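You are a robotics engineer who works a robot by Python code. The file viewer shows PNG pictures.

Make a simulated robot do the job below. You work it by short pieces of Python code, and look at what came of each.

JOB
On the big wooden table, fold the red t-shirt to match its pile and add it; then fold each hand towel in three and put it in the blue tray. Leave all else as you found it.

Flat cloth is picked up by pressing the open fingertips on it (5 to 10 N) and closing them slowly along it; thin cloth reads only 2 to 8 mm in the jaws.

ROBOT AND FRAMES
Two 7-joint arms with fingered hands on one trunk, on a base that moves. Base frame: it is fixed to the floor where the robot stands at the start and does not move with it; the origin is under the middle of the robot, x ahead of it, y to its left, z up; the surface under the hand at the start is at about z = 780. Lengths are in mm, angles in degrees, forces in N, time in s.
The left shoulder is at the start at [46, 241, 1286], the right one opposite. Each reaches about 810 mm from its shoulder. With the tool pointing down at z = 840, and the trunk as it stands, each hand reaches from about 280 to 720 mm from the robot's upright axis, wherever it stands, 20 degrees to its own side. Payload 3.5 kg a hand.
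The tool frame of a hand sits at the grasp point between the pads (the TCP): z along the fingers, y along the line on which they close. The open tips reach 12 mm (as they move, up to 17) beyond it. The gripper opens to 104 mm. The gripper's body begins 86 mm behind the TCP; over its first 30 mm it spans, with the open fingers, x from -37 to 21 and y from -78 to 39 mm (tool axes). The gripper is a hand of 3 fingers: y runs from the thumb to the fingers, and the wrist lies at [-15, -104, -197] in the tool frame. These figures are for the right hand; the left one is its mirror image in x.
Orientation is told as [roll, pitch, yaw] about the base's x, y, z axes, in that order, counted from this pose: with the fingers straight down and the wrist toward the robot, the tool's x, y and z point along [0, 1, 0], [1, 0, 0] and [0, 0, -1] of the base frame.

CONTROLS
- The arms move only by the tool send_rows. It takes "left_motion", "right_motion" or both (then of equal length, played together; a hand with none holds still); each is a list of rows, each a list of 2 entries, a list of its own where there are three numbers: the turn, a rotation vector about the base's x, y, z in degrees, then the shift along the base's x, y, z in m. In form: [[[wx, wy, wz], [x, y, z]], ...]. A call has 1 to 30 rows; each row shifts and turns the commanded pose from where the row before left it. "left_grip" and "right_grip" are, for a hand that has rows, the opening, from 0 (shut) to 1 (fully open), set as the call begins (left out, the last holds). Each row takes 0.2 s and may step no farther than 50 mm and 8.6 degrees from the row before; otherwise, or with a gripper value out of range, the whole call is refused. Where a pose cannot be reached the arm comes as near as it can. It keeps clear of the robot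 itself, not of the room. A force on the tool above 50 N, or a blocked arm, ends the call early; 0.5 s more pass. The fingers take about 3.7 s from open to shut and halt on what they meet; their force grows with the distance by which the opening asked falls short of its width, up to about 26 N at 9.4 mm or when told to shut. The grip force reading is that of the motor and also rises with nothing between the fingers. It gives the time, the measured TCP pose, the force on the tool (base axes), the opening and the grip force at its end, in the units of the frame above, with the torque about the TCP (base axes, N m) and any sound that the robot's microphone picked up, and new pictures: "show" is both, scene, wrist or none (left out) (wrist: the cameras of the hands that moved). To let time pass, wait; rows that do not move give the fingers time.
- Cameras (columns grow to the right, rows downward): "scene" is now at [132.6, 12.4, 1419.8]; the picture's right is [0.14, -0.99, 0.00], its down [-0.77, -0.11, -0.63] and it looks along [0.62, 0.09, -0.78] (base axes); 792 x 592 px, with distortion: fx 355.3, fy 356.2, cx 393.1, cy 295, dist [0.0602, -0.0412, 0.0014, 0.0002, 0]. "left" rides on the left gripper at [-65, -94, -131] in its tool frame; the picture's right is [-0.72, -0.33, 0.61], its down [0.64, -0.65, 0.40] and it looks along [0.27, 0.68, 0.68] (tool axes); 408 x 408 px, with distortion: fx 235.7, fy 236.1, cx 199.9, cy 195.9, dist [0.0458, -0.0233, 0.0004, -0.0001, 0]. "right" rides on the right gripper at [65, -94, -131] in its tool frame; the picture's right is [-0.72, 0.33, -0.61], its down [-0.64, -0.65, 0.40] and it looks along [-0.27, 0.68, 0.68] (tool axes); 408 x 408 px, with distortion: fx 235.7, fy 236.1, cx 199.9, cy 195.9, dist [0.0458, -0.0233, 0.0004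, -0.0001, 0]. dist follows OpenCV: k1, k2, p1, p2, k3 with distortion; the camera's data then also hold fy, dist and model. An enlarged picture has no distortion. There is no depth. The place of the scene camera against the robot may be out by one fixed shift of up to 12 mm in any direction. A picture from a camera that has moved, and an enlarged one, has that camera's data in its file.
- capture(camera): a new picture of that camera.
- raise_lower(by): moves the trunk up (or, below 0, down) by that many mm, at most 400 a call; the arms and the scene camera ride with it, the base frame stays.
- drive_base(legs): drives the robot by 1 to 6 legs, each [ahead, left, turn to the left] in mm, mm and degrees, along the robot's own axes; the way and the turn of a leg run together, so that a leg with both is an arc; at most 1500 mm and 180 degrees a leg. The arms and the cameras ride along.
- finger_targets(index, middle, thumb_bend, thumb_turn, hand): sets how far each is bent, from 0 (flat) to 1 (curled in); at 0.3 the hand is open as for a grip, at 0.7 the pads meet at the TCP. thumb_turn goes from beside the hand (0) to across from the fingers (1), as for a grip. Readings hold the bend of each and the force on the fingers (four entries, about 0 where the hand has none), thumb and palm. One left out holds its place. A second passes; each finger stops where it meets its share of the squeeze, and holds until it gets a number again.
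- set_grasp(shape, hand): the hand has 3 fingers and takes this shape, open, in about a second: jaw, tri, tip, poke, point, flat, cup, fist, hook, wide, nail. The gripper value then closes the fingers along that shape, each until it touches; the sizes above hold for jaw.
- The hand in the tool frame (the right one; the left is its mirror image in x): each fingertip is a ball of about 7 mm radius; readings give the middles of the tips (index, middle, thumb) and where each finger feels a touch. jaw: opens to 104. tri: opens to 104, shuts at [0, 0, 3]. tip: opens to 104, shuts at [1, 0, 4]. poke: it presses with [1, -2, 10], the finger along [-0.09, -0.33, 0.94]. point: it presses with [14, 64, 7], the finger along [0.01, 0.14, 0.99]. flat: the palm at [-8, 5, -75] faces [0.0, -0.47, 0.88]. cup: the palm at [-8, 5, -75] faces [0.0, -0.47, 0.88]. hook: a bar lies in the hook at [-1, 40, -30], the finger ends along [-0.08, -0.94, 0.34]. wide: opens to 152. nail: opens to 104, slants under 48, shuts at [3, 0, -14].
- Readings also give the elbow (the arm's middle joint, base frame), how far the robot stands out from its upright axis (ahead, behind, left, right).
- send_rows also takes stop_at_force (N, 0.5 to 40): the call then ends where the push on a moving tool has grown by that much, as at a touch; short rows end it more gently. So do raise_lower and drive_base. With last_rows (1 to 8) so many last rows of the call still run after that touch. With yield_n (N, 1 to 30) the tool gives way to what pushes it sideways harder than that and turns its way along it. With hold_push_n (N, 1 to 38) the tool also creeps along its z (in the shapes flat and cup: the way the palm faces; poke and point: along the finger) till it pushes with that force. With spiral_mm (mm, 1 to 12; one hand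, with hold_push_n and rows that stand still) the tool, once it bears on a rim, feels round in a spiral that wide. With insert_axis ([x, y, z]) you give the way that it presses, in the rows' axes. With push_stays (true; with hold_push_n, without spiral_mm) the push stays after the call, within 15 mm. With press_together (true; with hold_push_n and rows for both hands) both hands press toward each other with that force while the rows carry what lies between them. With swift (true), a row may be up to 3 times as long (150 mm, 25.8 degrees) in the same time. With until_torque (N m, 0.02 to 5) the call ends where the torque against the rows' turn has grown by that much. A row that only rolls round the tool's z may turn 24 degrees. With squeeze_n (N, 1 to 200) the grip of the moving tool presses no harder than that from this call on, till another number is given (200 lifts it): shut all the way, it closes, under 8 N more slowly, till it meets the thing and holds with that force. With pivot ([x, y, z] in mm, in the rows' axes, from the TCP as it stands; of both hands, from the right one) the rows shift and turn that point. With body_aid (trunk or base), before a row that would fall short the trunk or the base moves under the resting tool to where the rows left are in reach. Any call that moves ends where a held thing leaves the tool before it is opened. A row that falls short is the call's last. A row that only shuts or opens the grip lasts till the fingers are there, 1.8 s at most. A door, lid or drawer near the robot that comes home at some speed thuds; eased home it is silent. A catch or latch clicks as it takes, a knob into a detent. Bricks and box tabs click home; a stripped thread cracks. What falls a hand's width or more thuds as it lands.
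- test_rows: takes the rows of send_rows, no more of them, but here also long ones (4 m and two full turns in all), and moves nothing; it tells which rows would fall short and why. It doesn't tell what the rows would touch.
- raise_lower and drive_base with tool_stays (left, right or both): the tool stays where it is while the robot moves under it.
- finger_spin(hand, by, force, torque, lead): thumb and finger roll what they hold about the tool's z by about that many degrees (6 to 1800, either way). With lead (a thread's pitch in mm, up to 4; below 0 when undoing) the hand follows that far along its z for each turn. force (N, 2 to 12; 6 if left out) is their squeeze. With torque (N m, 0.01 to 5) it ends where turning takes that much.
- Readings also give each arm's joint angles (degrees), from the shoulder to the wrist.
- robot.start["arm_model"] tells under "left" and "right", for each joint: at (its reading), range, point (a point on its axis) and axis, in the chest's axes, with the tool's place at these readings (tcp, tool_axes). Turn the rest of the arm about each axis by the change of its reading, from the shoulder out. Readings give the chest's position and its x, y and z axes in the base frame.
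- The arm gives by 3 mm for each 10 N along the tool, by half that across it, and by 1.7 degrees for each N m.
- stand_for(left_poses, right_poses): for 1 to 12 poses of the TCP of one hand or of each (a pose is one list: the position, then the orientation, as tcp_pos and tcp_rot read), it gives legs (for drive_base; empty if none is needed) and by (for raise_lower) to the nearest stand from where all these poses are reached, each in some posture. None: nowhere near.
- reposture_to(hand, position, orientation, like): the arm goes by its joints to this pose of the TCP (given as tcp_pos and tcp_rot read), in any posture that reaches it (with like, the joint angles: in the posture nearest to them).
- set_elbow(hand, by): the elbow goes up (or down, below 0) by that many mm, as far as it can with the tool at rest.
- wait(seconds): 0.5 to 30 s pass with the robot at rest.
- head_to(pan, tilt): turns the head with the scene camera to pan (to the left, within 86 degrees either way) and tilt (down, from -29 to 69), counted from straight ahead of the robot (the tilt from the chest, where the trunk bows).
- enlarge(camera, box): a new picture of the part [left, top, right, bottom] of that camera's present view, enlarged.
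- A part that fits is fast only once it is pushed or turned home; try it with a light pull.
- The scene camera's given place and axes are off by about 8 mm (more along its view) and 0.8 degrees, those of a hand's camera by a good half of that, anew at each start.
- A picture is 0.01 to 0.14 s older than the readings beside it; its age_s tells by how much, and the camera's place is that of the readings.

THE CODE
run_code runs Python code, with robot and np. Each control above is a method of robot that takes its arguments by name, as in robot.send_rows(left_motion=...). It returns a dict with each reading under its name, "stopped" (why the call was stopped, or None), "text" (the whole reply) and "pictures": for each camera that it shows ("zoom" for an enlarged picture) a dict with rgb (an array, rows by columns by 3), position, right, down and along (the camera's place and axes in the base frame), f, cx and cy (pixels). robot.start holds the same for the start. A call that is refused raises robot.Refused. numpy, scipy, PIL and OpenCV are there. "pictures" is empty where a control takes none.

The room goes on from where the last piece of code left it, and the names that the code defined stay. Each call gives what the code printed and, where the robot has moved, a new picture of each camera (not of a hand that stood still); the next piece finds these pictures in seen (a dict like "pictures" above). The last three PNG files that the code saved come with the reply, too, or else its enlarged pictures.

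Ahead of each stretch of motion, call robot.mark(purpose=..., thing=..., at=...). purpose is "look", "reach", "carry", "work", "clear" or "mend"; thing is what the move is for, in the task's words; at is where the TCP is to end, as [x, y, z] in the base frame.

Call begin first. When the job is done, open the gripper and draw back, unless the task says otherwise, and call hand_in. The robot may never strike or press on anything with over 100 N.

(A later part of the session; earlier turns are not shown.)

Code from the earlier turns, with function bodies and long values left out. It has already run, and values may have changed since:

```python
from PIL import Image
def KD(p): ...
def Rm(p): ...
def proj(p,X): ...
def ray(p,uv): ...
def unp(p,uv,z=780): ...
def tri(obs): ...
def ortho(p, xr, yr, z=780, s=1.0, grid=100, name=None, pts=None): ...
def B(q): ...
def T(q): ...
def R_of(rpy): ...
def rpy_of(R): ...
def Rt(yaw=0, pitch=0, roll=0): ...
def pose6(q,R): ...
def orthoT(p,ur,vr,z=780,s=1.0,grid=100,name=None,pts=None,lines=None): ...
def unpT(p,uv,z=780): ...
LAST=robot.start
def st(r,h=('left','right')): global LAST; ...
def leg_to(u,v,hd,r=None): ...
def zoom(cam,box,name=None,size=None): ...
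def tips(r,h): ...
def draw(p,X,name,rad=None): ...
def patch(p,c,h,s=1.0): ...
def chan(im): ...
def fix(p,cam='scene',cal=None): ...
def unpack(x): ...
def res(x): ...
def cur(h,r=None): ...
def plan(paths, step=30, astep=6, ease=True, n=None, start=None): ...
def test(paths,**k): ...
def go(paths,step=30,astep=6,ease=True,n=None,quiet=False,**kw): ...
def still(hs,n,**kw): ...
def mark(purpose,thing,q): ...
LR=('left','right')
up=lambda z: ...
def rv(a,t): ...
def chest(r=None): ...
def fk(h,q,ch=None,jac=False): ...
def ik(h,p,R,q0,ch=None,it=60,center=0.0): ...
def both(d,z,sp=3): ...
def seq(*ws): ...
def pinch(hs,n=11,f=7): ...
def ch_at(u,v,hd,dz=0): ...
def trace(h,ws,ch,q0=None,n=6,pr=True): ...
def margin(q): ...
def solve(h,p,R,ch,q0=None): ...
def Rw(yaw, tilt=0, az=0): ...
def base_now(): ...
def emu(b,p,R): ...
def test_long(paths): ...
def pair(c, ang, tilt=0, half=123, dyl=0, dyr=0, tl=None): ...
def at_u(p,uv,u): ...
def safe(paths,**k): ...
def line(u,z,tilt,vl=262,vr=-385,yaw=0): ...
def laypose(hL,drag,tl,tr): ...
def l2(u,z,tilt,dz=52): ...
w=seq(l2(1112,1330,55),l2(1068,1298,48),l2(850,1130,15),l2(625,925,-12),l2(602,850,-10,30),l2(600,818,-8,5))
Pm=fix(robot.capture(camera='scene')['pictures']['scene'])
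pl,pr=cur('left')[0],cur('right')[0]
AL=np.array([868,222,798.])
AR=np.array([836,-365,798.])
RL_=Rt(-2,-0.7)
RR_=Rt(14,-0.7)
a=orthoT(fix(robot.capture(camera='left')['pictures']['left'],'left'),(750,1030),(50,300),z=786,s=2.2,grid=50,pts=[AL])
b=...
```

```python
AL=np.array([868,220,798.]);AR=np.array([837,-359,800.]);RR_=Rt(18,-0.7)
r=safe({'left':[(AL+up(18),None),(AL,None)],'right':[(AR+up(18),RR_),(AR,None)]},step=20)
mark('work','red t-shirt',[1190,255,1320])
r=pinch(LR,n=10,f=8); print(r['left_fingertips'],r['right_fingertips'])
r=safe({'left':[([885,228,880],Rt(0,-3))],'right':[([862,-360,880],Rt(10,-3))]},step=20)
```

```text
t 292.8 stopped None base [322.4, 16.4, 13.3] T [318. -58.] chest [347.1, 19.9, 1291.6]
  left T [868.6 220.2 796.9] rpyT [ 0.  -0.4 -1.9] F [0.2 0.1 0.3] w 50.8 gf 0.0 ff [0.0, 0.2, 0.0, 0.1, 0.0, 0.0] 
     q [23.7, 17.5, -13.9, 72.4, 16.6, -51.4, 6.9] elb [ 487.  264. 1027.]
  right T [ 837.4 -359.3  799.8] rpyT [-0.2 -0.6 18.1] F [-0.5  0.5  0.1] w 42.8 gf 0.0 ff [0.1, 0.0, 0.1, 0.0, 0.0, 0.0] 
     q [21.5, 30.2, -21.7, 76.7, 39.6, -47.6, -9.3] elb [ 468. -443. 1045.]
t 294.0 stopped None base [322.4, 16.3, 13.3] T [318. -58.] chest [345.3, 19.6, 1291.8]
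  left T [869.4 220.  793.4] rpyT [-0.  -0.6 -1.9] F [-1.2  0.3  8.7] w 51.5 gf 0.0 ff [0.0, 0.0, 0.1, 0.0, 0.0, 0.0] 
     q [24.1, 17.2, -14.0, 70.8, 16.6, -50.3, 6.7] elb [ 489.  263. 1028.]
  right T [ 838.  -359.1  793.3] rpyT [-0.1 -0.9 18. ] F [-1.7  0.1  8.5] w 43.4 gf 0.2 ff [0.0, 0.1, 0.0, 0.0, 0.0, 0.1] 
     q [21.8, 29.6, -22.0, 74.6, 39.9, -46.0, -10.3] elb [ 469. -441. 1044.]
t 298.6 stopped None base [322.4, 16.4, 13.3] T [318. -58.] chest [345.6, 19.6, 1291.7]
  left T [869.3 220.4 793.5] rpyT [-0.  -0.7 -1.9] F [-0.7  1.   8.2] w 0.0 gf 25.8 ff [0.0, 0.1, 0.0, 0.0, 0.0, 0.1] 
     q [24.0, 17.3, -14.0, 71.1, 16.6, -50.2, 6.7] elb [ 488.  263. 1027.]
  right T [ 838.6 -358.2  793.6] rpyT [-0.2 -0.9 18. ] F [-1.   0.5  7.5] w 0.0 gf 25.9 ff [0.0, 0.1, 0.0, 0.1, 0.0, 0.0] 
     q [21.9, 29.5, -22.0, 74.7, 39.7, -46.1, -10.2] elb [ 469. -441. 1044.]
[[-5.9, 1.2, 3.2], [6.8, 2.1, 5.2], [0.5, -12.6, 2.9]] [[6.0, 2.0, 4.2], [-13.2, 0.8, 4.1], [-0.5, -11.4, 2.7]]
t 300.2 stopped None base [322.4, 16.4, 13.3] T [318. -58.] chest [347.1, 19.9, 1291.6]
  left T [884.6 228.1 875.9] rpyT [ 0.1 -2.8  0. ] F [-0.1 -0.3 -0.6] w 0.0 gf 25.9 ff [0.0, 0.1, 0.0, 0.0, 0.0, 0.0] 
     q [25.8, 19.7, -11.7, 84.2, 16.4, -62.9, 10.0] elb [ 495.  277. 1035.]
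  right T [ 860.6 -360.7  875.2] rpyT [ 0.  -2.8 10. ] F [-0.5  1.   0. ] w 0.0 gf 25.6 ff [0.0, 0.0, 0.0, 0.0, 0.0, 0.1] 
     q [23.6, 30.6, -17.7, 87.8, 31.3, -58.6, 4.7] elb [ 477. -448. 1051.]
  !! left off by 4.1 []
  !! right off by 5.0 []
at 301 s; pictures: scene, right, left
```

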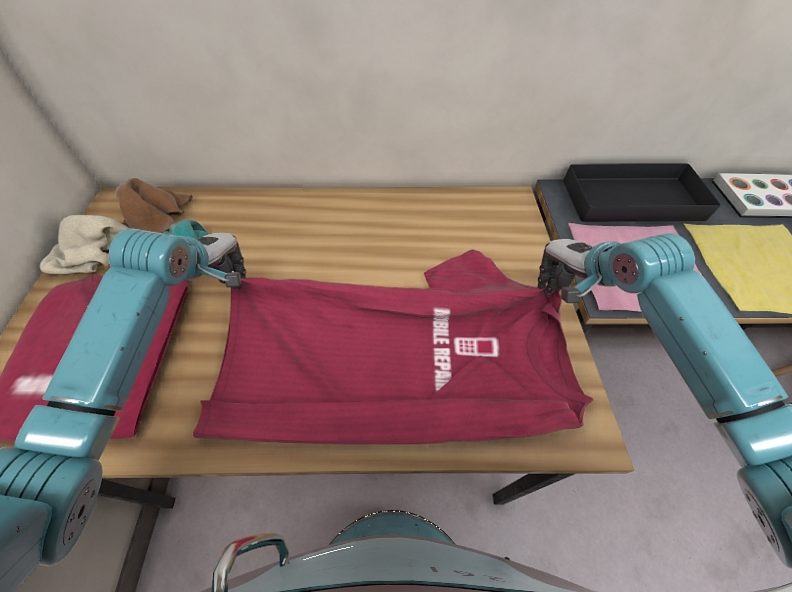

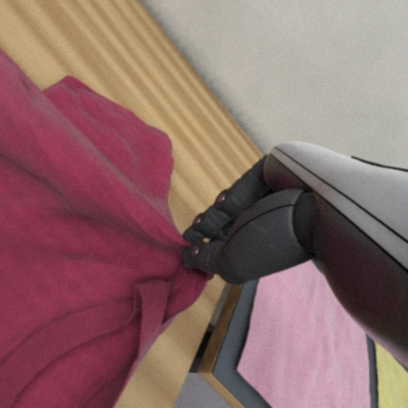

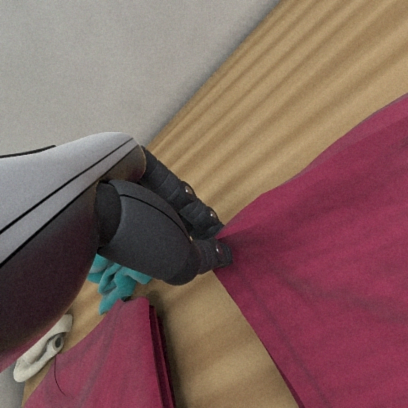

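```python
r=st(robot.raise_lower(by=70))
r=safe({'left':[([980,240,1130],Rw(0,22)),([1115,245,1322],Rw(0,52))],'right':[([975,-354,1130],Rw(4,22)),([1115,-353,1322],Rw(0,52))]},step=30)
r=st(robot.drive_base(legs=[leg_to(385,-58,0)]))
zoom('scene',[150,0,650,370],'z1.png');
```

```text
t 302.6 stopped None base [322.4, 16.4, 13.3] T [318. -58.] chest [336.1, 17.3, 1361.7]
  left T [884.2 227.2 944. ] rpyT [ 0.1 -2.7 -0.1] F [ 0.1 -0.3 -0.4] w 0.0 gf 26.3 ff [0.0, 0.1, 0.0, 0.0, 0.1, 0.0] 
     q [26.0, 18.5, -11.6, 80.5, 16.1, -61.7, 8.8] elb [ 493.  270. 1109.]
  right T [ 860.2 -360.3  943.1] rpyT [-0.  -2.7 10. ] F [0.  0.9 0.4] w 0.0 gf 26.1 ff [0.0, 0.0, 0.0, 0.1, 0.0, 0.1] 
     q [24.2, 30.1, -19.1, 84.3, 31.9, -57.4, 4.0] elb [ 476. -444. 1125.]
t 307.2 stopped None base [322.4, 16.4, 13.3] T [318. -58.] chest [335.7, 17.3, 1361.7]
  left T [1115.3  245.4 1323.1] rpyT [ -0.7 -52.4   0.5] F [-1.4 -0.8 -1.9] w 0.0 gf 25.8 ff [0.0, 0.0, 0.1, 0.1, 0.0, 0.1] 
     q [68.4, 14.2, -11.2, 49.8, 19.7, -25.5, -1.5] elb [ 631.  248. 1269.]
  right T [1115.7 -352.8 1323.9] rpyT [ -0.  -52.    0.1] F [-0.1 -0.2 -1.3] w 0.0 gf 26.6 ff [0.1, 0.1, 0.1, 0.1, 0.1, 0.1] 
     q [69.1, 14.7, -16.2, 50.3, 16.5, -25.8, 5.7] elb [ 632. -370. 1271.]
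t 309.2 stopped None base [384.0, 31.0, 13.2] T [381. -58.] chest [400.7, 32.5, 1361.8]
  left T [1181.8  245.4 1322.8] rpyT [ -0.7 -52.4   0.6] F [-0.8 -0.9 -1.9] w 0.0 gf 26.0 ff [0.0, 0.0, 0.0, 0.1, 0.0, 0.0] 
     q [68.3, 14.2, -11.2, 49.9, 19.7, -25.5, -1.4] elb [ 698.  248. 1268.]
  right T [1182.  -353.1 1323.3] rpyT [ -0.1 -52.    0.1] F [ 0.5 -0.3 -1.6] w 0.0 gf 25.9 ff [0.1, 0.1, 0.0, 0.1, 0.0, 0.1] 
     q [68.9, 14.8, -16.2, 50.5, 16.5, -25.8, 5.7] elb [ 697. -370. 1271.]
at 310 s; pictures: scene, right, left, z1.png
```

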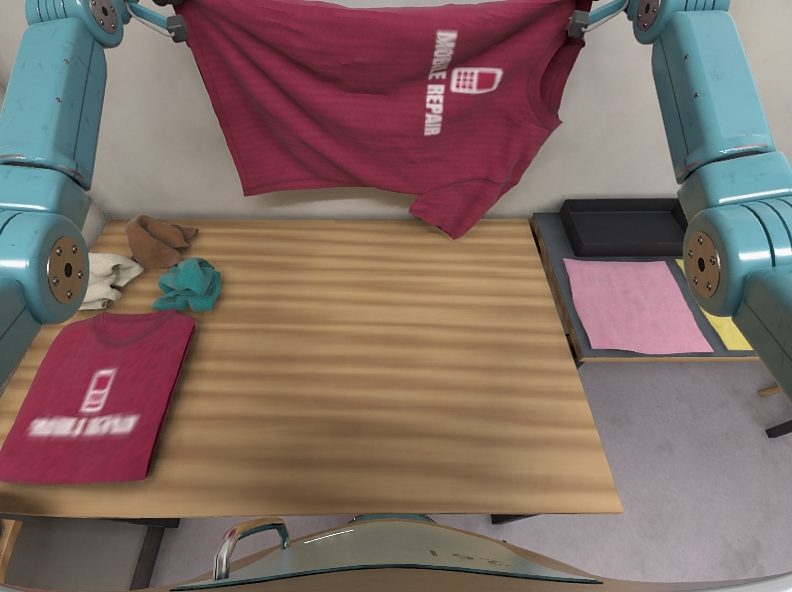

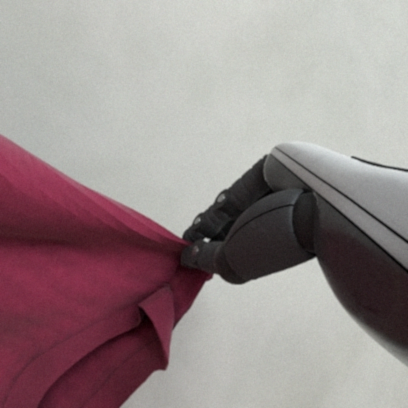

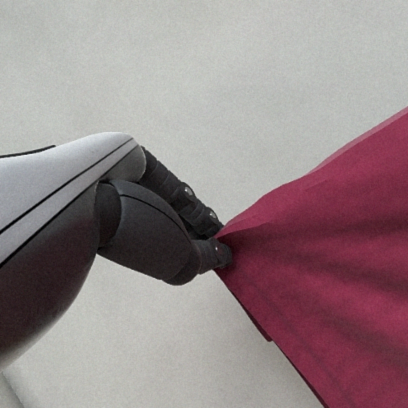

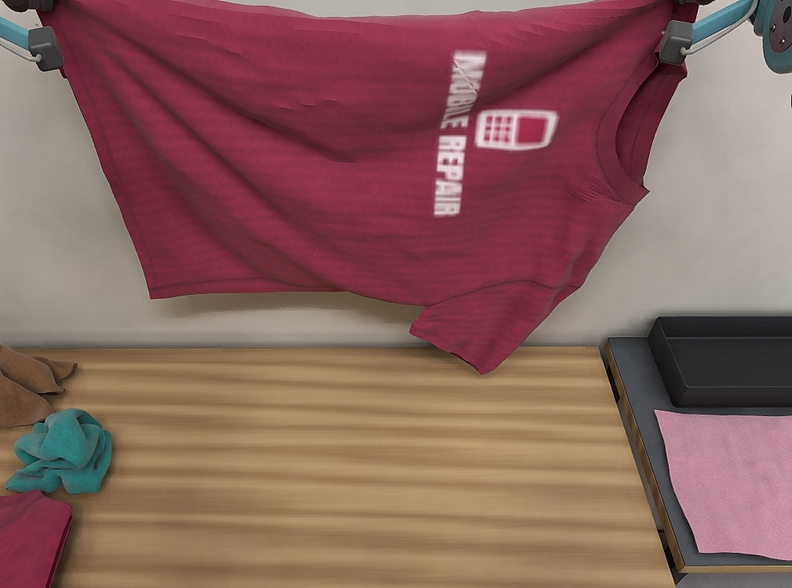

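```python
def l3(u,z,tilt,vl=259,vr=-364): return {'left':([u,vl,z],Rw(0,tilt)),'right':([u,vr,z],Rw(0,tilt))}
r=safe(seq(l3(1186,1308,53)),step=6)
zoom('scene',[150,0,650,370],'z1.png');
```

```text
t 314.3 stopped None base [384.2, 31.0, 13.2] T [381. -58.] chest [401.0, 32.6, 1361.7]
  left T [1186.1  258.3 1308. ] rpyT [ -0.  -52.8  -0.1] F [-1.4 -1.9 -1.6] w 0.0 gf 26.4 ff [0.0, 0.1, 0.0, 0.1, 0.0, 0.0] 
     q [68.5, 15.9, -13.4, 46.1, 25.0, -21.2, -4.7] elb [ 696.  256. 1270.]
  right T [1186.2 -364.  1307.5] rpyT [ -0.1 -52.9   0.2] F [-0.4  1.  -1.4] w 0.0 gf 26.3 ff [0.0, 0.0, 0.0, 0.1, 0.1, 0.1] 
     q [68.4, 15.9, -17.4, 47.4, 19.9, -21.1, 3.7] elb [ 696. -375. 1268.]
at 315 s; pictures: scene, right, left, z1.png
```

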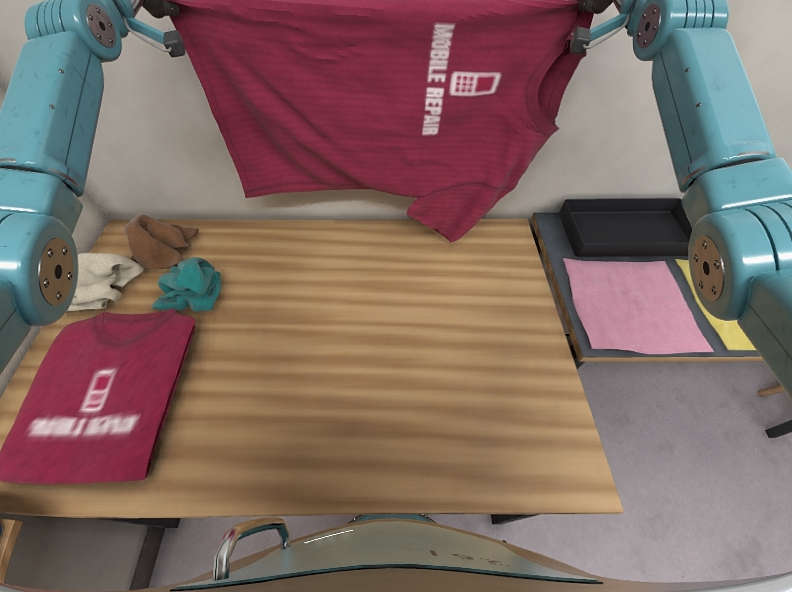

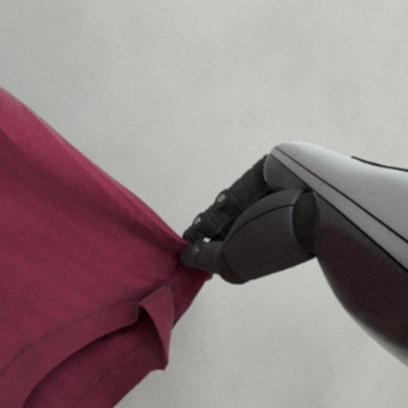

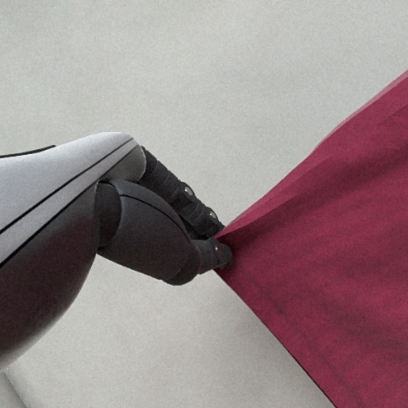

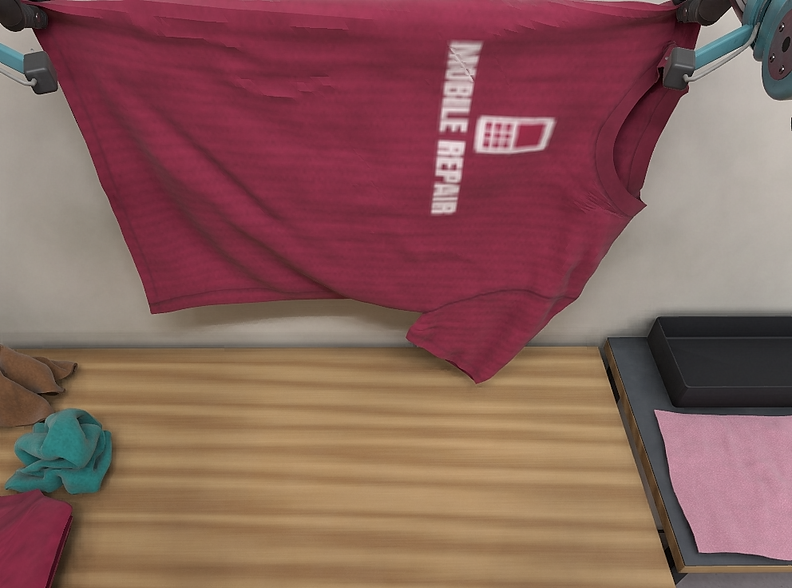

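```python
l3=lambda u,z,tilt:{'left':([u,262,z],Rw(0,tilt)),'right':([u,-367,z],Rw(0,tilt))}
mark('work','red t-shirt',[608,262,803])
r=safe(seq(l3(1170,1282,51),l3(1120,1252,46),l3(960,1088,18)),step=28)
r=st(robot.drive_base(legs=[leg_to(315,-58,0)]),[])
r=safe(seq(l3(760,955,0),l3(640,828,-8),l3(608,804,-8)),step=26)
Pm=fix(robot.capture(camera='scene')['pictures']['scene'])
orthoT(Pm,(500,1250),(-500,400),z=785,s=1.3,grid=50,name='o1.png');
```

```text
t 318.1 stopped None base [384.2, 31.0, 13.2] T [381. -58.] chest [401.0, 32.7, 1361.7]
  left T [ 959.9  262.4 1087.8] rpyT [ -0.1 -18.2   0.1] F [ 0.1 -2.3 -0.2] w 0.0 gf 25.9 ff [0.0, 0.0, 0.0, 0.0, 0.0, 0.1] 
     q [24.8, 26.0, -4.6, 101.7, 20.8, -66.4, 10.2] elb [ 549.  310. 1121.]
  right T [ 959.8 -366.4 1088.2] rpyT [ -0.2 -18.2  -0.1] F [ 0.1  2.1 -0.7] w 0.0 gf 25.9 ff [0.0, 0.0, 0.1, 0.1, 0.0, 0.0] 
     q [25.8, 27.9, -9.7, 102.8, 19.3, -66.4, 15.8] elb [ 551. -438. 1126.]
t 319.7 stopped None base [324.6, 13.3, 13.4] T [319. -62.] chest [336.2, 17.3, 1361.8]
t 324.8 stopped None base [324.3, 13.2, 13.4] T [319. -62.] chest [337.4, 17.7, 1361.8]
  left T [608.3 261.2 803.4] rpyT [-0.3  8.1  0.1] F [ 0.7 -1.5  0.2] w 0.0 gf 25.8 ff [0.0, 0.1, 0.0, 0.0, 0.1, 0.0] 
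     q [-21.8, 24.9, -2.8, 103.8, 16.8, -49.1, 11.0] elb [ 267.  306. 1099.]
  right T [ 608.4 -366.8  803.3] rpyT [-0.1  8.  -0.2] F [-0.   3.   1.2] w 0.0 gf 26.2 ff [0.0, 0.1, 0.1, 0.0, 0.1, 0.1] 
     q [-21.0, 27.8, -8.5, 104.8, 12.5, -49.0, 19.4] elb [ 274. -438. 1103.]
at 325 s; pictures: scene, right, left, o1.png
```

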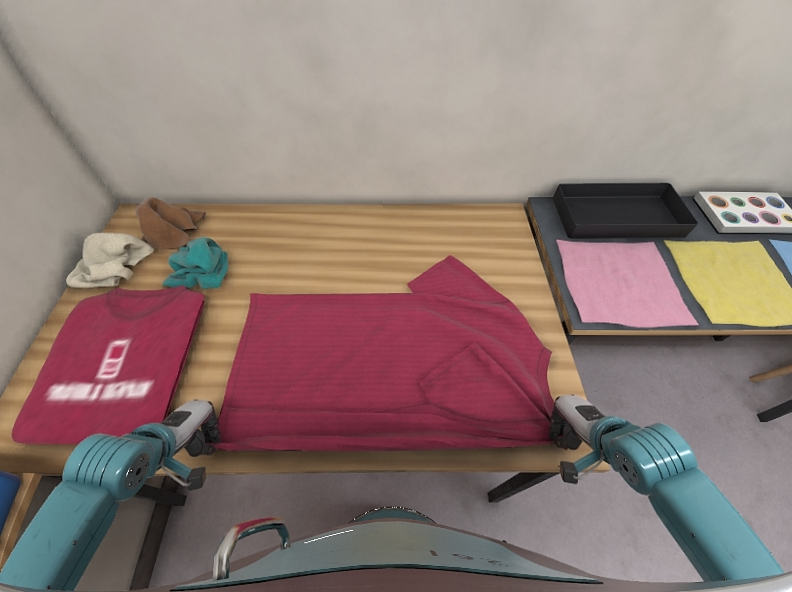

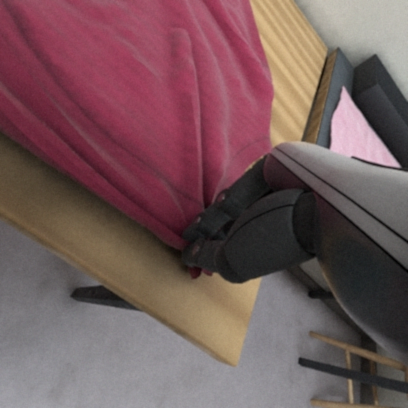

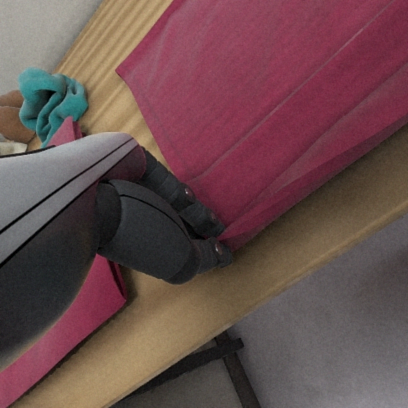

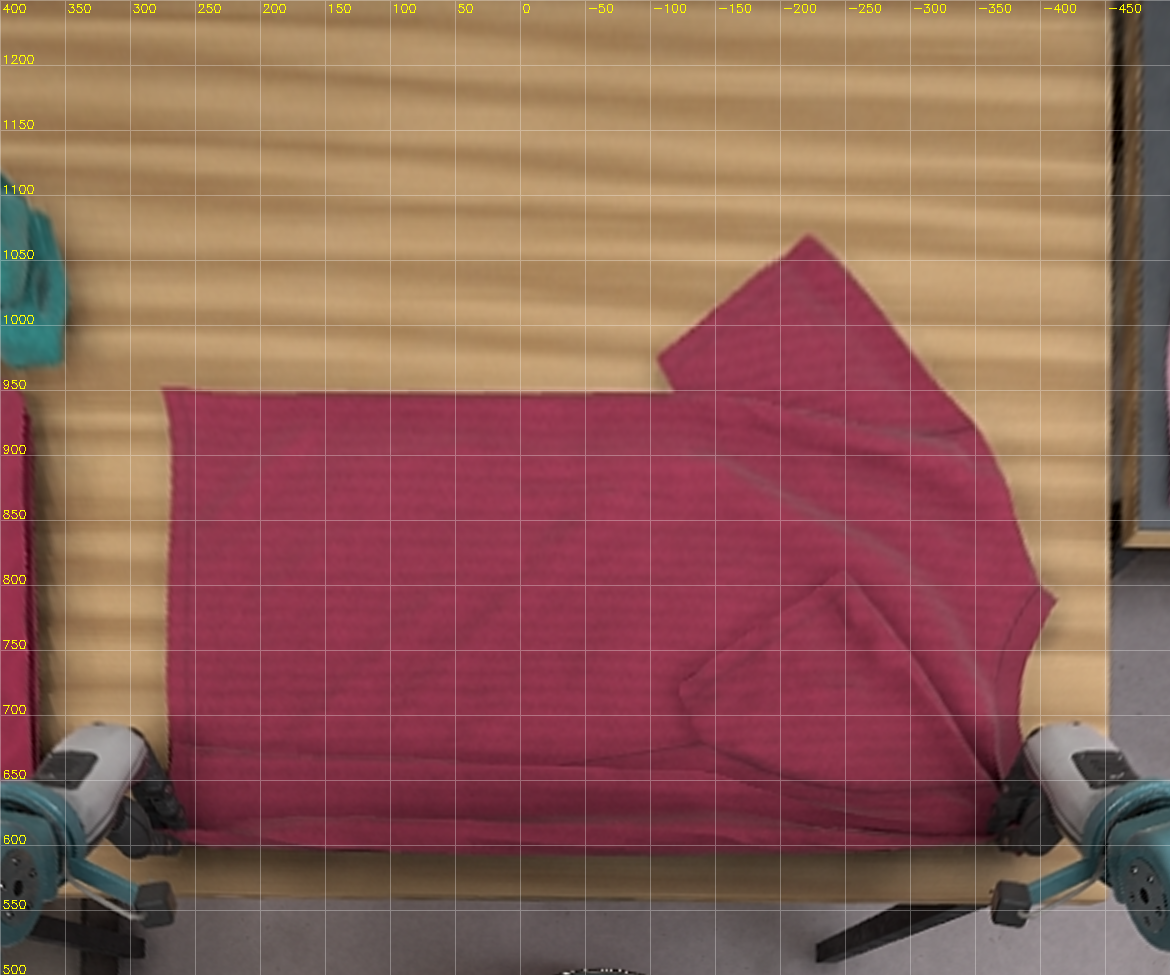

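```python
r=still(LR,4,left_grip=0.3,right_grip=0.3)
pl,pr=cur('left')[0],cur('right')[0]
mark('reach','red t-shirt',[925,245,798])
r=safe({'left':[(pl+[5,8,55],None),([760,255,950],Rt(0,-0.7)),([915,248,955],None)],'right':[(pr+[5,-8,55],None),([780,-340,950],Rt(15,0)),([960,-265,955],Rt(25,-0.7))]},step=35,left_grip=0.42,right_grip=0.42)
r=st(robot.raise_lower(by=-110))
Pm=fix(robot.capture(camera='scene')['pictures']['scene'])
orthoT(Pm,(500,1150),(-500,400),z=786,s=1.4,grid=50,name='o1.png');
zoom('scene',[430,290,650,490],'z1.png');
```

```text
t 326.9 stopped None base [324.3, 13.2, 13.4] T [319. -62.] chest [337.3, 17.6, 1361.7]
  left T [608.4 262.  803.6] rpyT [-0.3  8.1  0.1] F [ 0.1  0.1 -0.1] w 28.8 gf 2.8 ff [0.0, 0.0, 0.1, 0.1, 0.0, 0.0] 
     q [-21.7, 25.0, -2.8, 103.7, 17.0, -49.2, 10.9] elb [ 268.  307. 1099.]
  right T [ 608.6 -367.   803.5] rpyT [-0.1  8.  -0.2] F [-0.9  1.   0.8] w 32.5 gf 0.0 ff [0.0, 0.0, 0.0, 0.1, 0.1, 0.0] 
     q [-20.9, 27.9, -8.5, 104.8, 12.6, -49.1, 19.3] elb [ 273. -439. 1103.]
t 330.6 stopped None base [324.3, 13.2, 13.4] T [319. -62.] chest [337.2, 17.6, 1361.7]
  left T [915.4 247.8 954.8] rpyT [ 0.1 -0.6 -0.2] F [-0.4  0.2 -0.3] w 43.4 gf 0.0 ff [0.0, 0.0, 0.0, 0.0, 0.0, 0.0] 
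     q [34.7, 19.7, -13.4, 69.5, 20.5, -61.2, 5.3] elb [ 530.  276. 1135.]
  right T [ 960.5 -264.7  955.5] rpyT [ 0.2 -0.7 25. ] F [-0.3  0.4  0.4] w 43.1 gf 0.0 ff [0.0, 0.0, 0.1, 0.1, 0.0, 0.0] 
     q [51.2, 12.4, -26.8, 44.2, 40.5, -52.2, -20.6] elb [ 594. -353. 1186.]
t 332.5 stopped None base [324.3, 13.2, 13.4] T [319. -62.] chest [356.7, 22.2, 1251.8]
  left T [915.3 248.2 846.2] rpyT [ 0.1 -0.8 -0.2] F [-0.2  0.   0.2] w 43.4 gf 0.1 ff [0.0, 0.0, 0.0, 0.0, 0.0, 0.1] 
     q [33.3, 20.1, -10.9, 76.9, 19.5, -64.1, 5.9] elb [ 530.  278. 1011.]
  right T [ 959.7 -265.6  845.9] rpyT [ 0.2 -0.7 24.9] F [0.  0.5 0.3] w 43.1 gf 0.0 ff [0.0, 0.1, 0.0, 0.1, 0.1, 0.0] 
     q [47.6, 12.8, -20.4, 55.8, 34.4, -57.9, -18.7] elb [ 592. -358. 1049.]
at 333 s; pictures: scene, right, left, o1.png, z1.png
```

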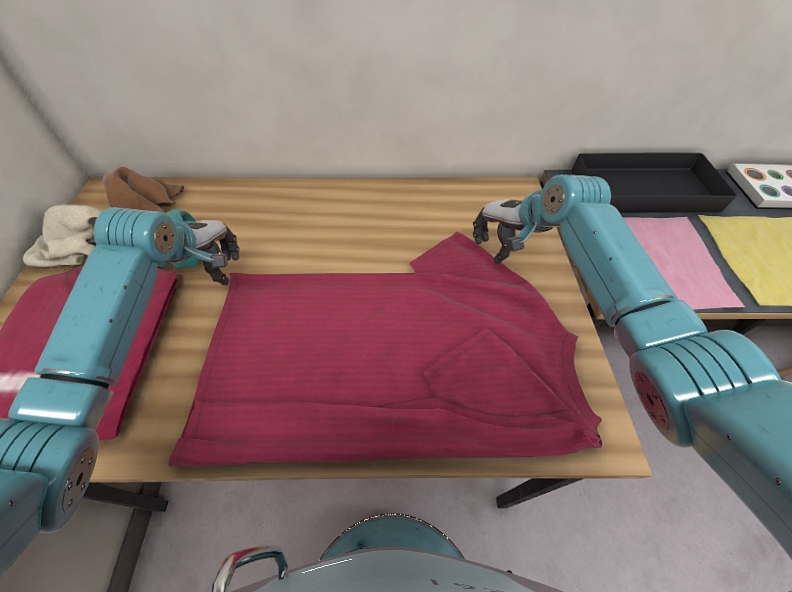

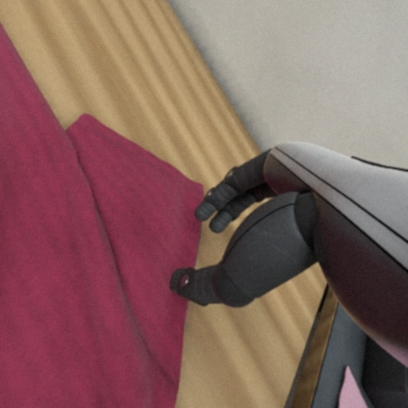

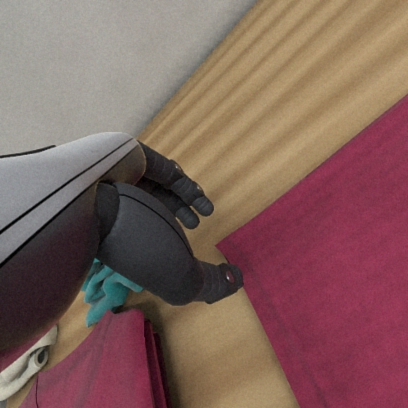

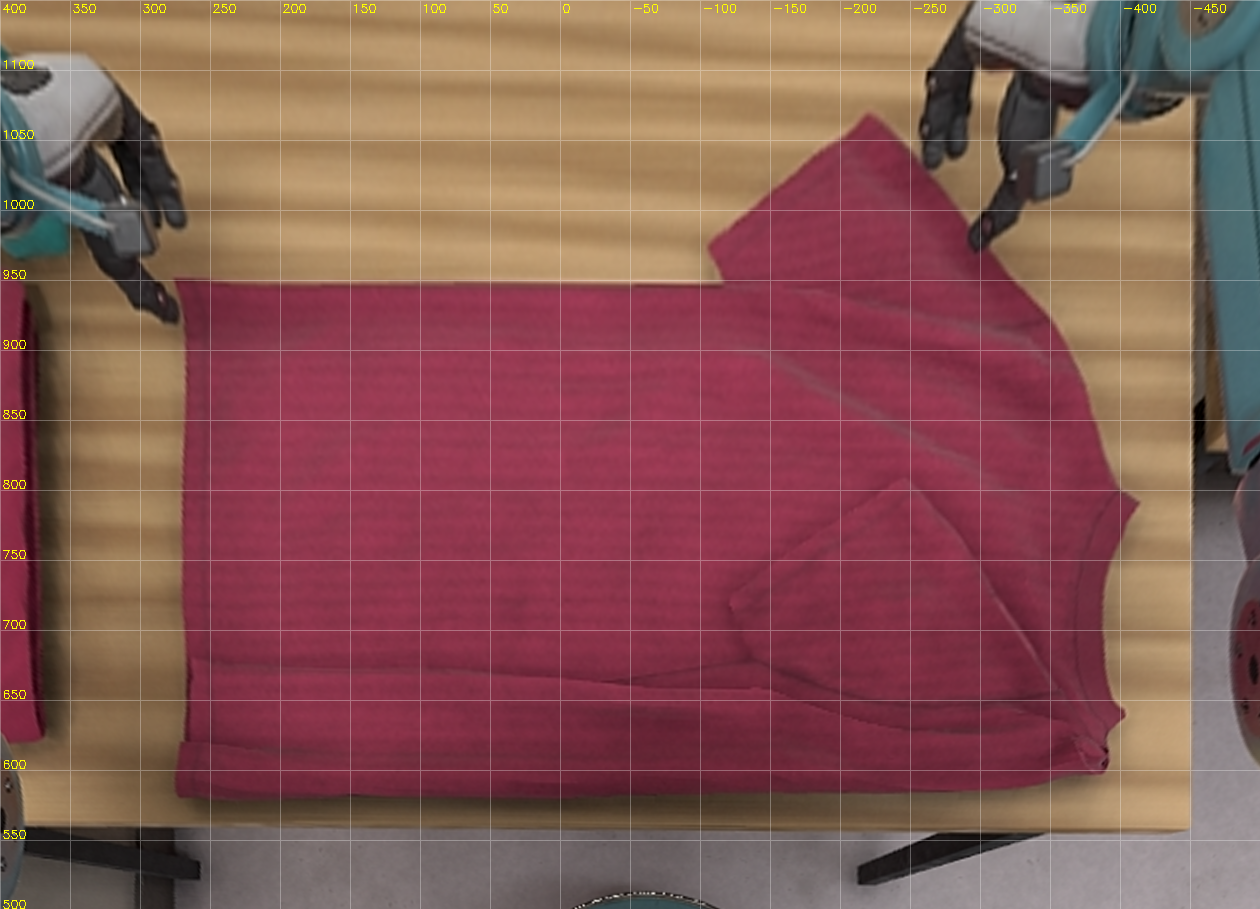

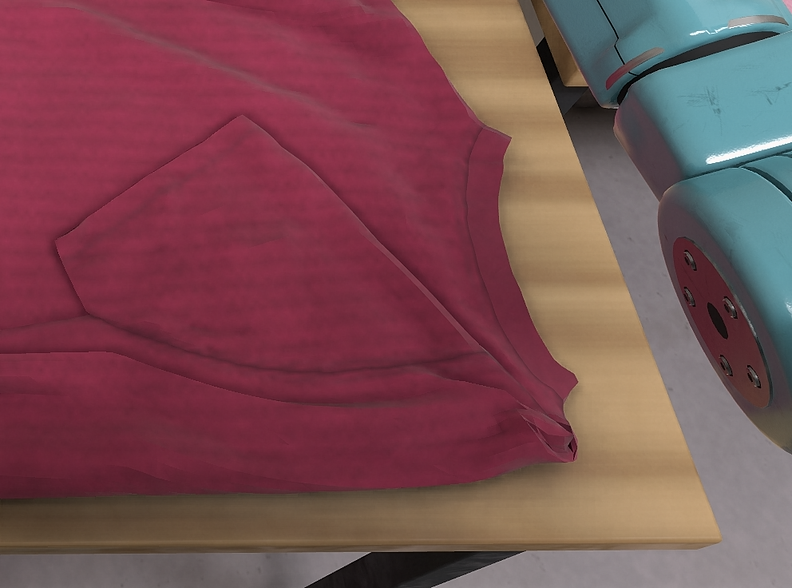

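```python
def pinch2(hs,n=9,f=7,back=10):
    # press, then close while the hand gives way toward the thumb, so the cloth under the thumb stays put
    r=robot.send_rows(**{h+'_motion':[[[0,0,0],[0,0,0]]]*4 for h in hs},hold_push_n=f); st(r,[])
    rows={}
    for h in hs:
        y=R_of(LAST[h+'_tcp_rot'])[:,1].copy(); y[2]=0; y/=np.linalg.norm(y); m=max(1,n-3)
        rows[h+'_motion']=[[[0,0,0],[float(a) for a in -y*back/m/1000]]]*m+[[[0,0,0],[0,0,0]]]*(n-m)
    r=st(robot.send_rows(**rows,hold_push_n=f,**{h+'_grip':0 for h in hs}),hs)
    print([r[h+'_fingertips'] for h in hs]); return r
r=st(robot.drive_base(legs=[leg_to(362,-62,0)]),[])
AL=np.array([929,248,798.]);AR=np.array([1036,-226,798.])
r=safe({'left':[(AL+up(18),Rt(0,-0.7)),(AL,None)],'right':[(AR+up(18),Rt(8,-0.7)),(AR,None)]},step=20,left_grip=0.34,right_grip=0.36)
mark('work','red t-shirt',[820,248,803])
r=pinch2(LR,n=8,back=10)
r=safe({'left':[([905,248,822],Rt(0,-5))],'right':[([1000,-226,865],Rt(5,-5))]},step=18)
```

```text
t 333.9 stopped None base [367.3, 22.0, 13.4] T [363. -63.] chest [397.7, 31.8, 1251.8]
t 335.5 stopped None base [367.6, 22.0, 13.4] T [363. -63.] chest [398.5, 32.0, 1251.8]
  left T [929.4 247.8 797.4] rpyT [ 0.1 -0.7 -0.2] F [0.1 0.8 0.4] w 36.0 gf 0.0 ff [0.0, 0.0, 0.1, 0.0, 0.0, 0.0] 
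     q [26.3, 20.1, -10.6, 77.5, 18.6, -57.9, 6.1] elb [544. 278. 994.]
  right T [1036.4 -225.8  798.2] rpyT [ 0.2 -0.6  8. ] F [-0.2  0.1  0.5] w 36.3 gf 0.0 ff [0.0, 0.1, 0.0, 0.1, 0.0, 0.0] 
     q [58.7, -0.3, -21.9, 23.4, 17.0, -37.8, 1.7] elb [ 673. -288. 1091.]
t 336.8 stopped None base [367.6, 22.0, 13.4] T [363. -63.] chest [397.6, 31.5, 1252.0]
t 338.9 stopped None base [367.6, 22.0, 13.4] T [363. -63.] chest [397.5, 31.7, 1251.9]
  left T [920.8 247.5 794.6] rpyT [ 0.1 -0.9  0.1] F [ 1.2 -0.6  6. ] w 0.0 gf 23.1 ff [0.0, 0.0, 0.1, 0.0, 0.0, 0.0] 
     q [24.4, 20.2, -10.2, 79.4, 18.0, -57.8, 7.0] elb [535. 280. 990.]
  right T [1027.3 -226.6  793.7] rpyT [ 0.2 -0.8  8. ] F [-0.4  0.6  7.7] w 0.0 gf 22.9 ff [0.0, 0.0, 0.0, 0.0, 0.0, 0.1] 
     q [54.3, 1.3, -22.2, 31.4, 15.7, -40.7, 3.6] elb [ 660. -297. 1072.]
[[[-5.8, 3.9, 4.6], [12.2, 3.3, 4.8], [0.1, -13.3, 4.7]], [[5.8, 3.3, 4.0], [-11.7, 0.8, 5.0], [0.2, -14.0, 2.9]]]
t 341.2 stopped None base [367.6, 22.0, 13.4] T [363. -63.] chest [398.7, 32.2, 1251.6]
  left T [904.  248.9 818.3] rpyT [ 0.1 -4.7 -0.1] F [ 0.3 -0.3 -0.3] w 0.0 gf 25.9 ff [0.0, 0.0, 0.0, 0.0, 0.0, 0.1] 
     q [18.3, 22.2, -8.1, 90.5, 17.7, -59.0, 8.9] elb [506. 290. 983.]
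  right T [ 998.1 -226.9  860.4] rpyT [-0.4 -5.   5.1] F [-1.   1.  -0.2] w 0.0 gf 25.7 ff [0.0, 0.1, 0.1, 0.0, 0.0, 0.0] 
     q [42.3, 10.5, -27.4, 70.1, 11.2, -59.8, 19.0] elb [ 616. -343. 1026.]
  !! right off by 5.1 []
at 341 s; pictures: scene, right, left
```

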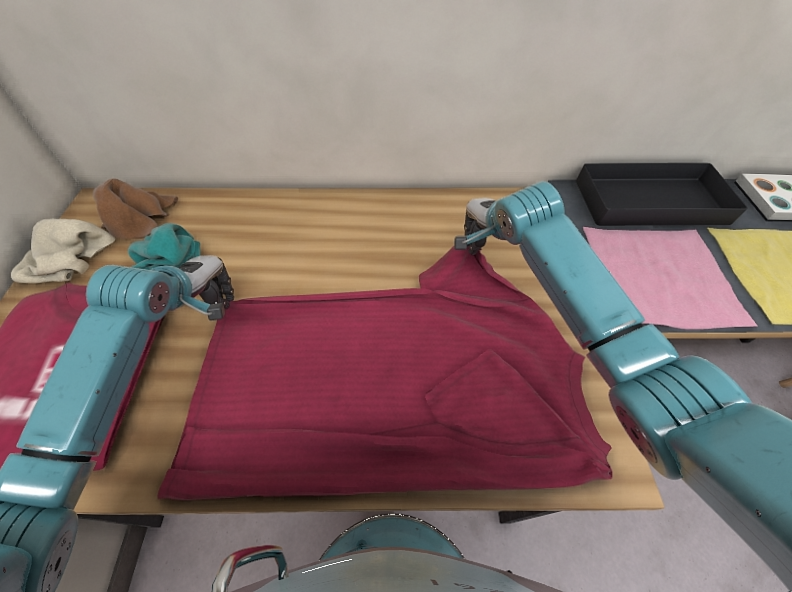

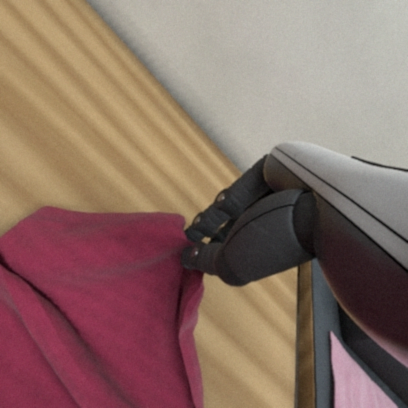

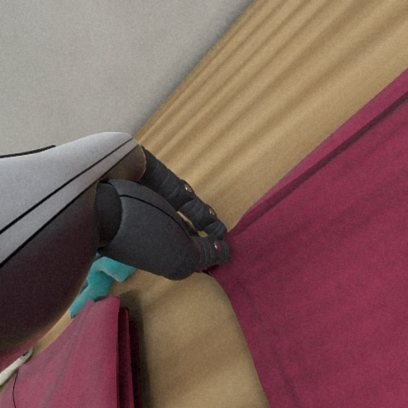

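```python
w={'left':[([888,250,845],Rw(0,10)),([862,251,856],Rw(0,16)),([834,251,840],Rw(0,22)),([816,251,812],Rw(0,25))],
   'right':[([942,-228,918],Rw(4,10)),([862,-229,945],Rw(2,16)),([765,-229,900],Rw(0,22)),([712,-229,818],Rw(0,25))]}
r=safe(w,step=20)
Pm=fix(robot.capture(camera='scene')['pictures']['scene'])
orthoT(Pm,(500,1150),(-500,400),z=790,s=1.4,grid=50,name='o1.png');
```

```text
t 346.1 stopped None base [367.6, 22.0, 13.4] T [363. -63.] chest [398.6, 32.0, 1251.9]
  left T [815.5 250.4 811.4] rpyT [ -0.4 -24.9   0.2] F [-0.2  0.1  0. ] w 0.0 gf 25.7 ff [0.0, 0.1, 0.1, 0.1, 0.1, 0.0] 
     q [-11.7, 19.8, 0.9, 108.4, 9.8, -29.2, 11.1] elb [360. 283. 971.]
  right T [ 712.2 -228.5  817.4] rpyT [  0.1 -24.6  -0.1] F [ 0.3  0.1 -0.5] w 0.0 gf 25.6 ff [0.1, 0.0, 0.0, 0.0, 0.0, 0.0] 
     q [-20.7, 24.2, -30.4, 123.6, -43.7, -45.3, 59.5] elb [ 314. -411.  987.]
at 347 s; pictures: scene, right, left, o1.png
```

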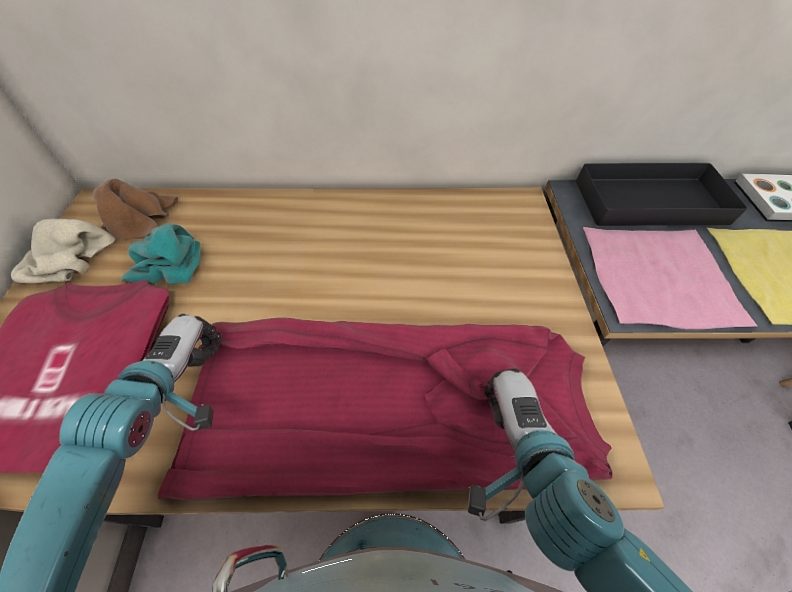

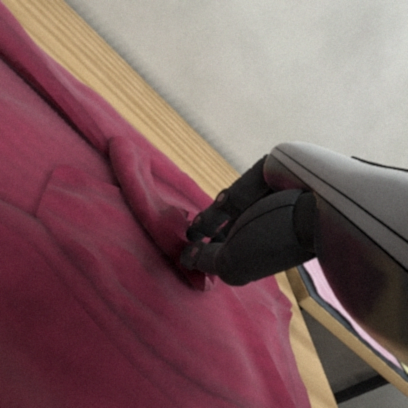

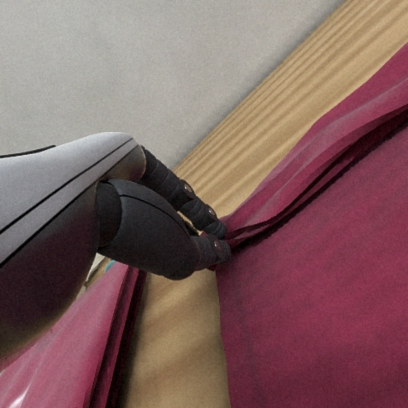

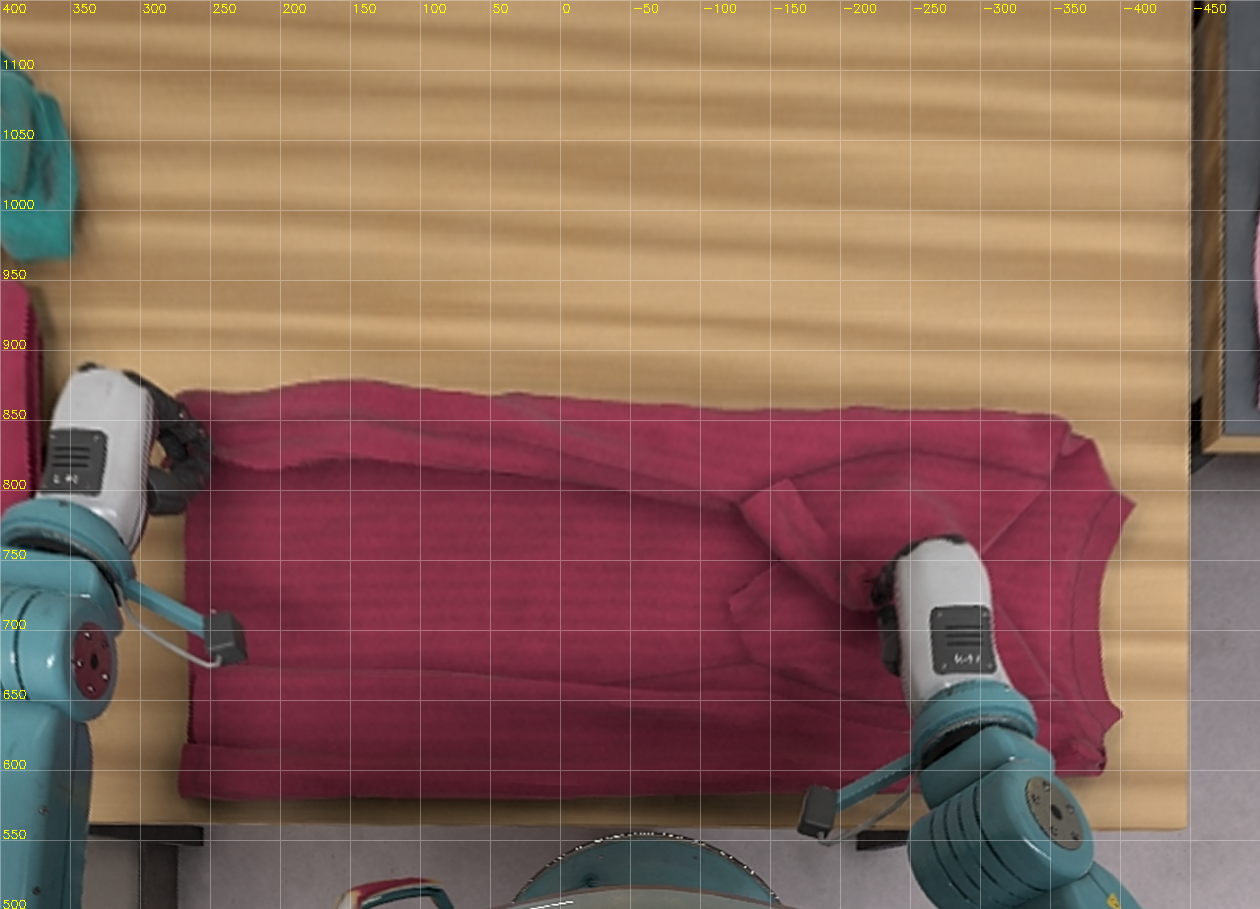

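```python
r=safe({'left':[([791,255,809],None)],'right':[([710,-232,813],None)]},step=8)
mark('clear','red t-shirt',[760,270,900])
r=still(LR,4,left_grip=0.3,right_grip=0.3)
pl,pr=cur('left')[0],cur('right')[0]
r=safe({'left':[(pl+[-22,6,45],None),([745,290,920],Rw(0,10))],'right':[(pr+[-18,-4,45],None),([740,-330,920],Rw(10,5))]},step=30)
Pm=fix(robot.capture(camera='scene')['pictures']['scene'])
orthoT(Pm,(500,1000),(-500,400),z=790,s=1.5,grid=50,name='o1.png');
```

```text
t 348.1 stopped None base [367.6, 22.0, 13.4] T [363. -63.] chest [398.6, 32.0, 1251.9]
  left T [791.7 254.8 809.7] rpyT [ -0.4 -24.9   0.2] F [ 0.1 -0.3 -1. ] w 0.0 gf 26.2 ff [0.0, 0.1, 0.0, 0.0, 0.0, 0.0] 
     q [-16.6, 20.4, 2.4, 111.2, 10.2, -27.3, 11.4] elb [336. 286. 977.]
  right T [ 710.3 -232.1  813. ] rpyT [  0.1 -24.5  -0.1] F [ 0.2  0.4 -0.3] w 0.0 gf 26.2 ff [0.1, 0.0, 0.1, 0.0, 0.0, 0.0] 
     q [-21.3, 24.5, -29.9, 123.0, -44.3, -44.2, 60.4] elb [ 311. -413.  988.]
t 349.8 stopped None base [367.6, 22.0, 13.4] T [363. -63.] chest [398.5, 32.0, 1251.9]
  left T [791.6 254.8 809.7] rpyT [ -0.4 -24.9   0.2] F [-0.   0.3 -0.7] w 31.3 gf 0.0 ff [0.1, 0.0, 0.0, 0.1, 0.0, 0.0] 
     q [-16.6, 20.3, 2.4, 111.2, 10.1, -27.3, 11.4] elb [336. 286. 977.]
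  right T [ 710.2 -232.   813.1] rpyT [  0.1 -24.6  -0.1] F [ 0.1  0.3 -0.6] w 33.2 gf 0.1 ff [0.1, 0.0, 0.1, 0.1, 0.1, 0.2] 
     q [-21.3, 24.5, -29.9, 123.0, -44.3, -44.2, 60.4] elb [ 311. -413.  988.]
Traceback (most recent call last):
  File "code77", line 6, in <module>
    r=safe({'left':[(pl+[-22,6,45],None),([745,290,920],Rw(0,10))],'right':[(pr+[-18,-4,45],None),([740,-330,920],Rw(10,5))]},step=30)
  File "code42", line 15, in safe
    if 'every row is in reach' not in t: raise RuntimeError(t)
                                         ^^^^^^^^^^^^^^^^^^^^^
RuntimeError: right hand would fall short: row 6 (row 6: joint 4 at its end (1 is at the shoulder); short by 27.0 mm and 4.0 degrees; another posture of the arm reaches the last pose; with body_aid the robot looks for a place from which the rows are in reach)
left fingertips at the last pose, as now bent (base frame): [[682.0, 453.0, 920.0], [678.0, 470.0, 920.0], [635.0, 448.0, 913.0]]
right fingertips at the last pose, as now bent (base frame): [[814.0, -136.0, 920.0], [822.0, -152.0, 919.0], [774.0, -161.0, 915.0]]
at 350 s; pictures: scene, right, left
```

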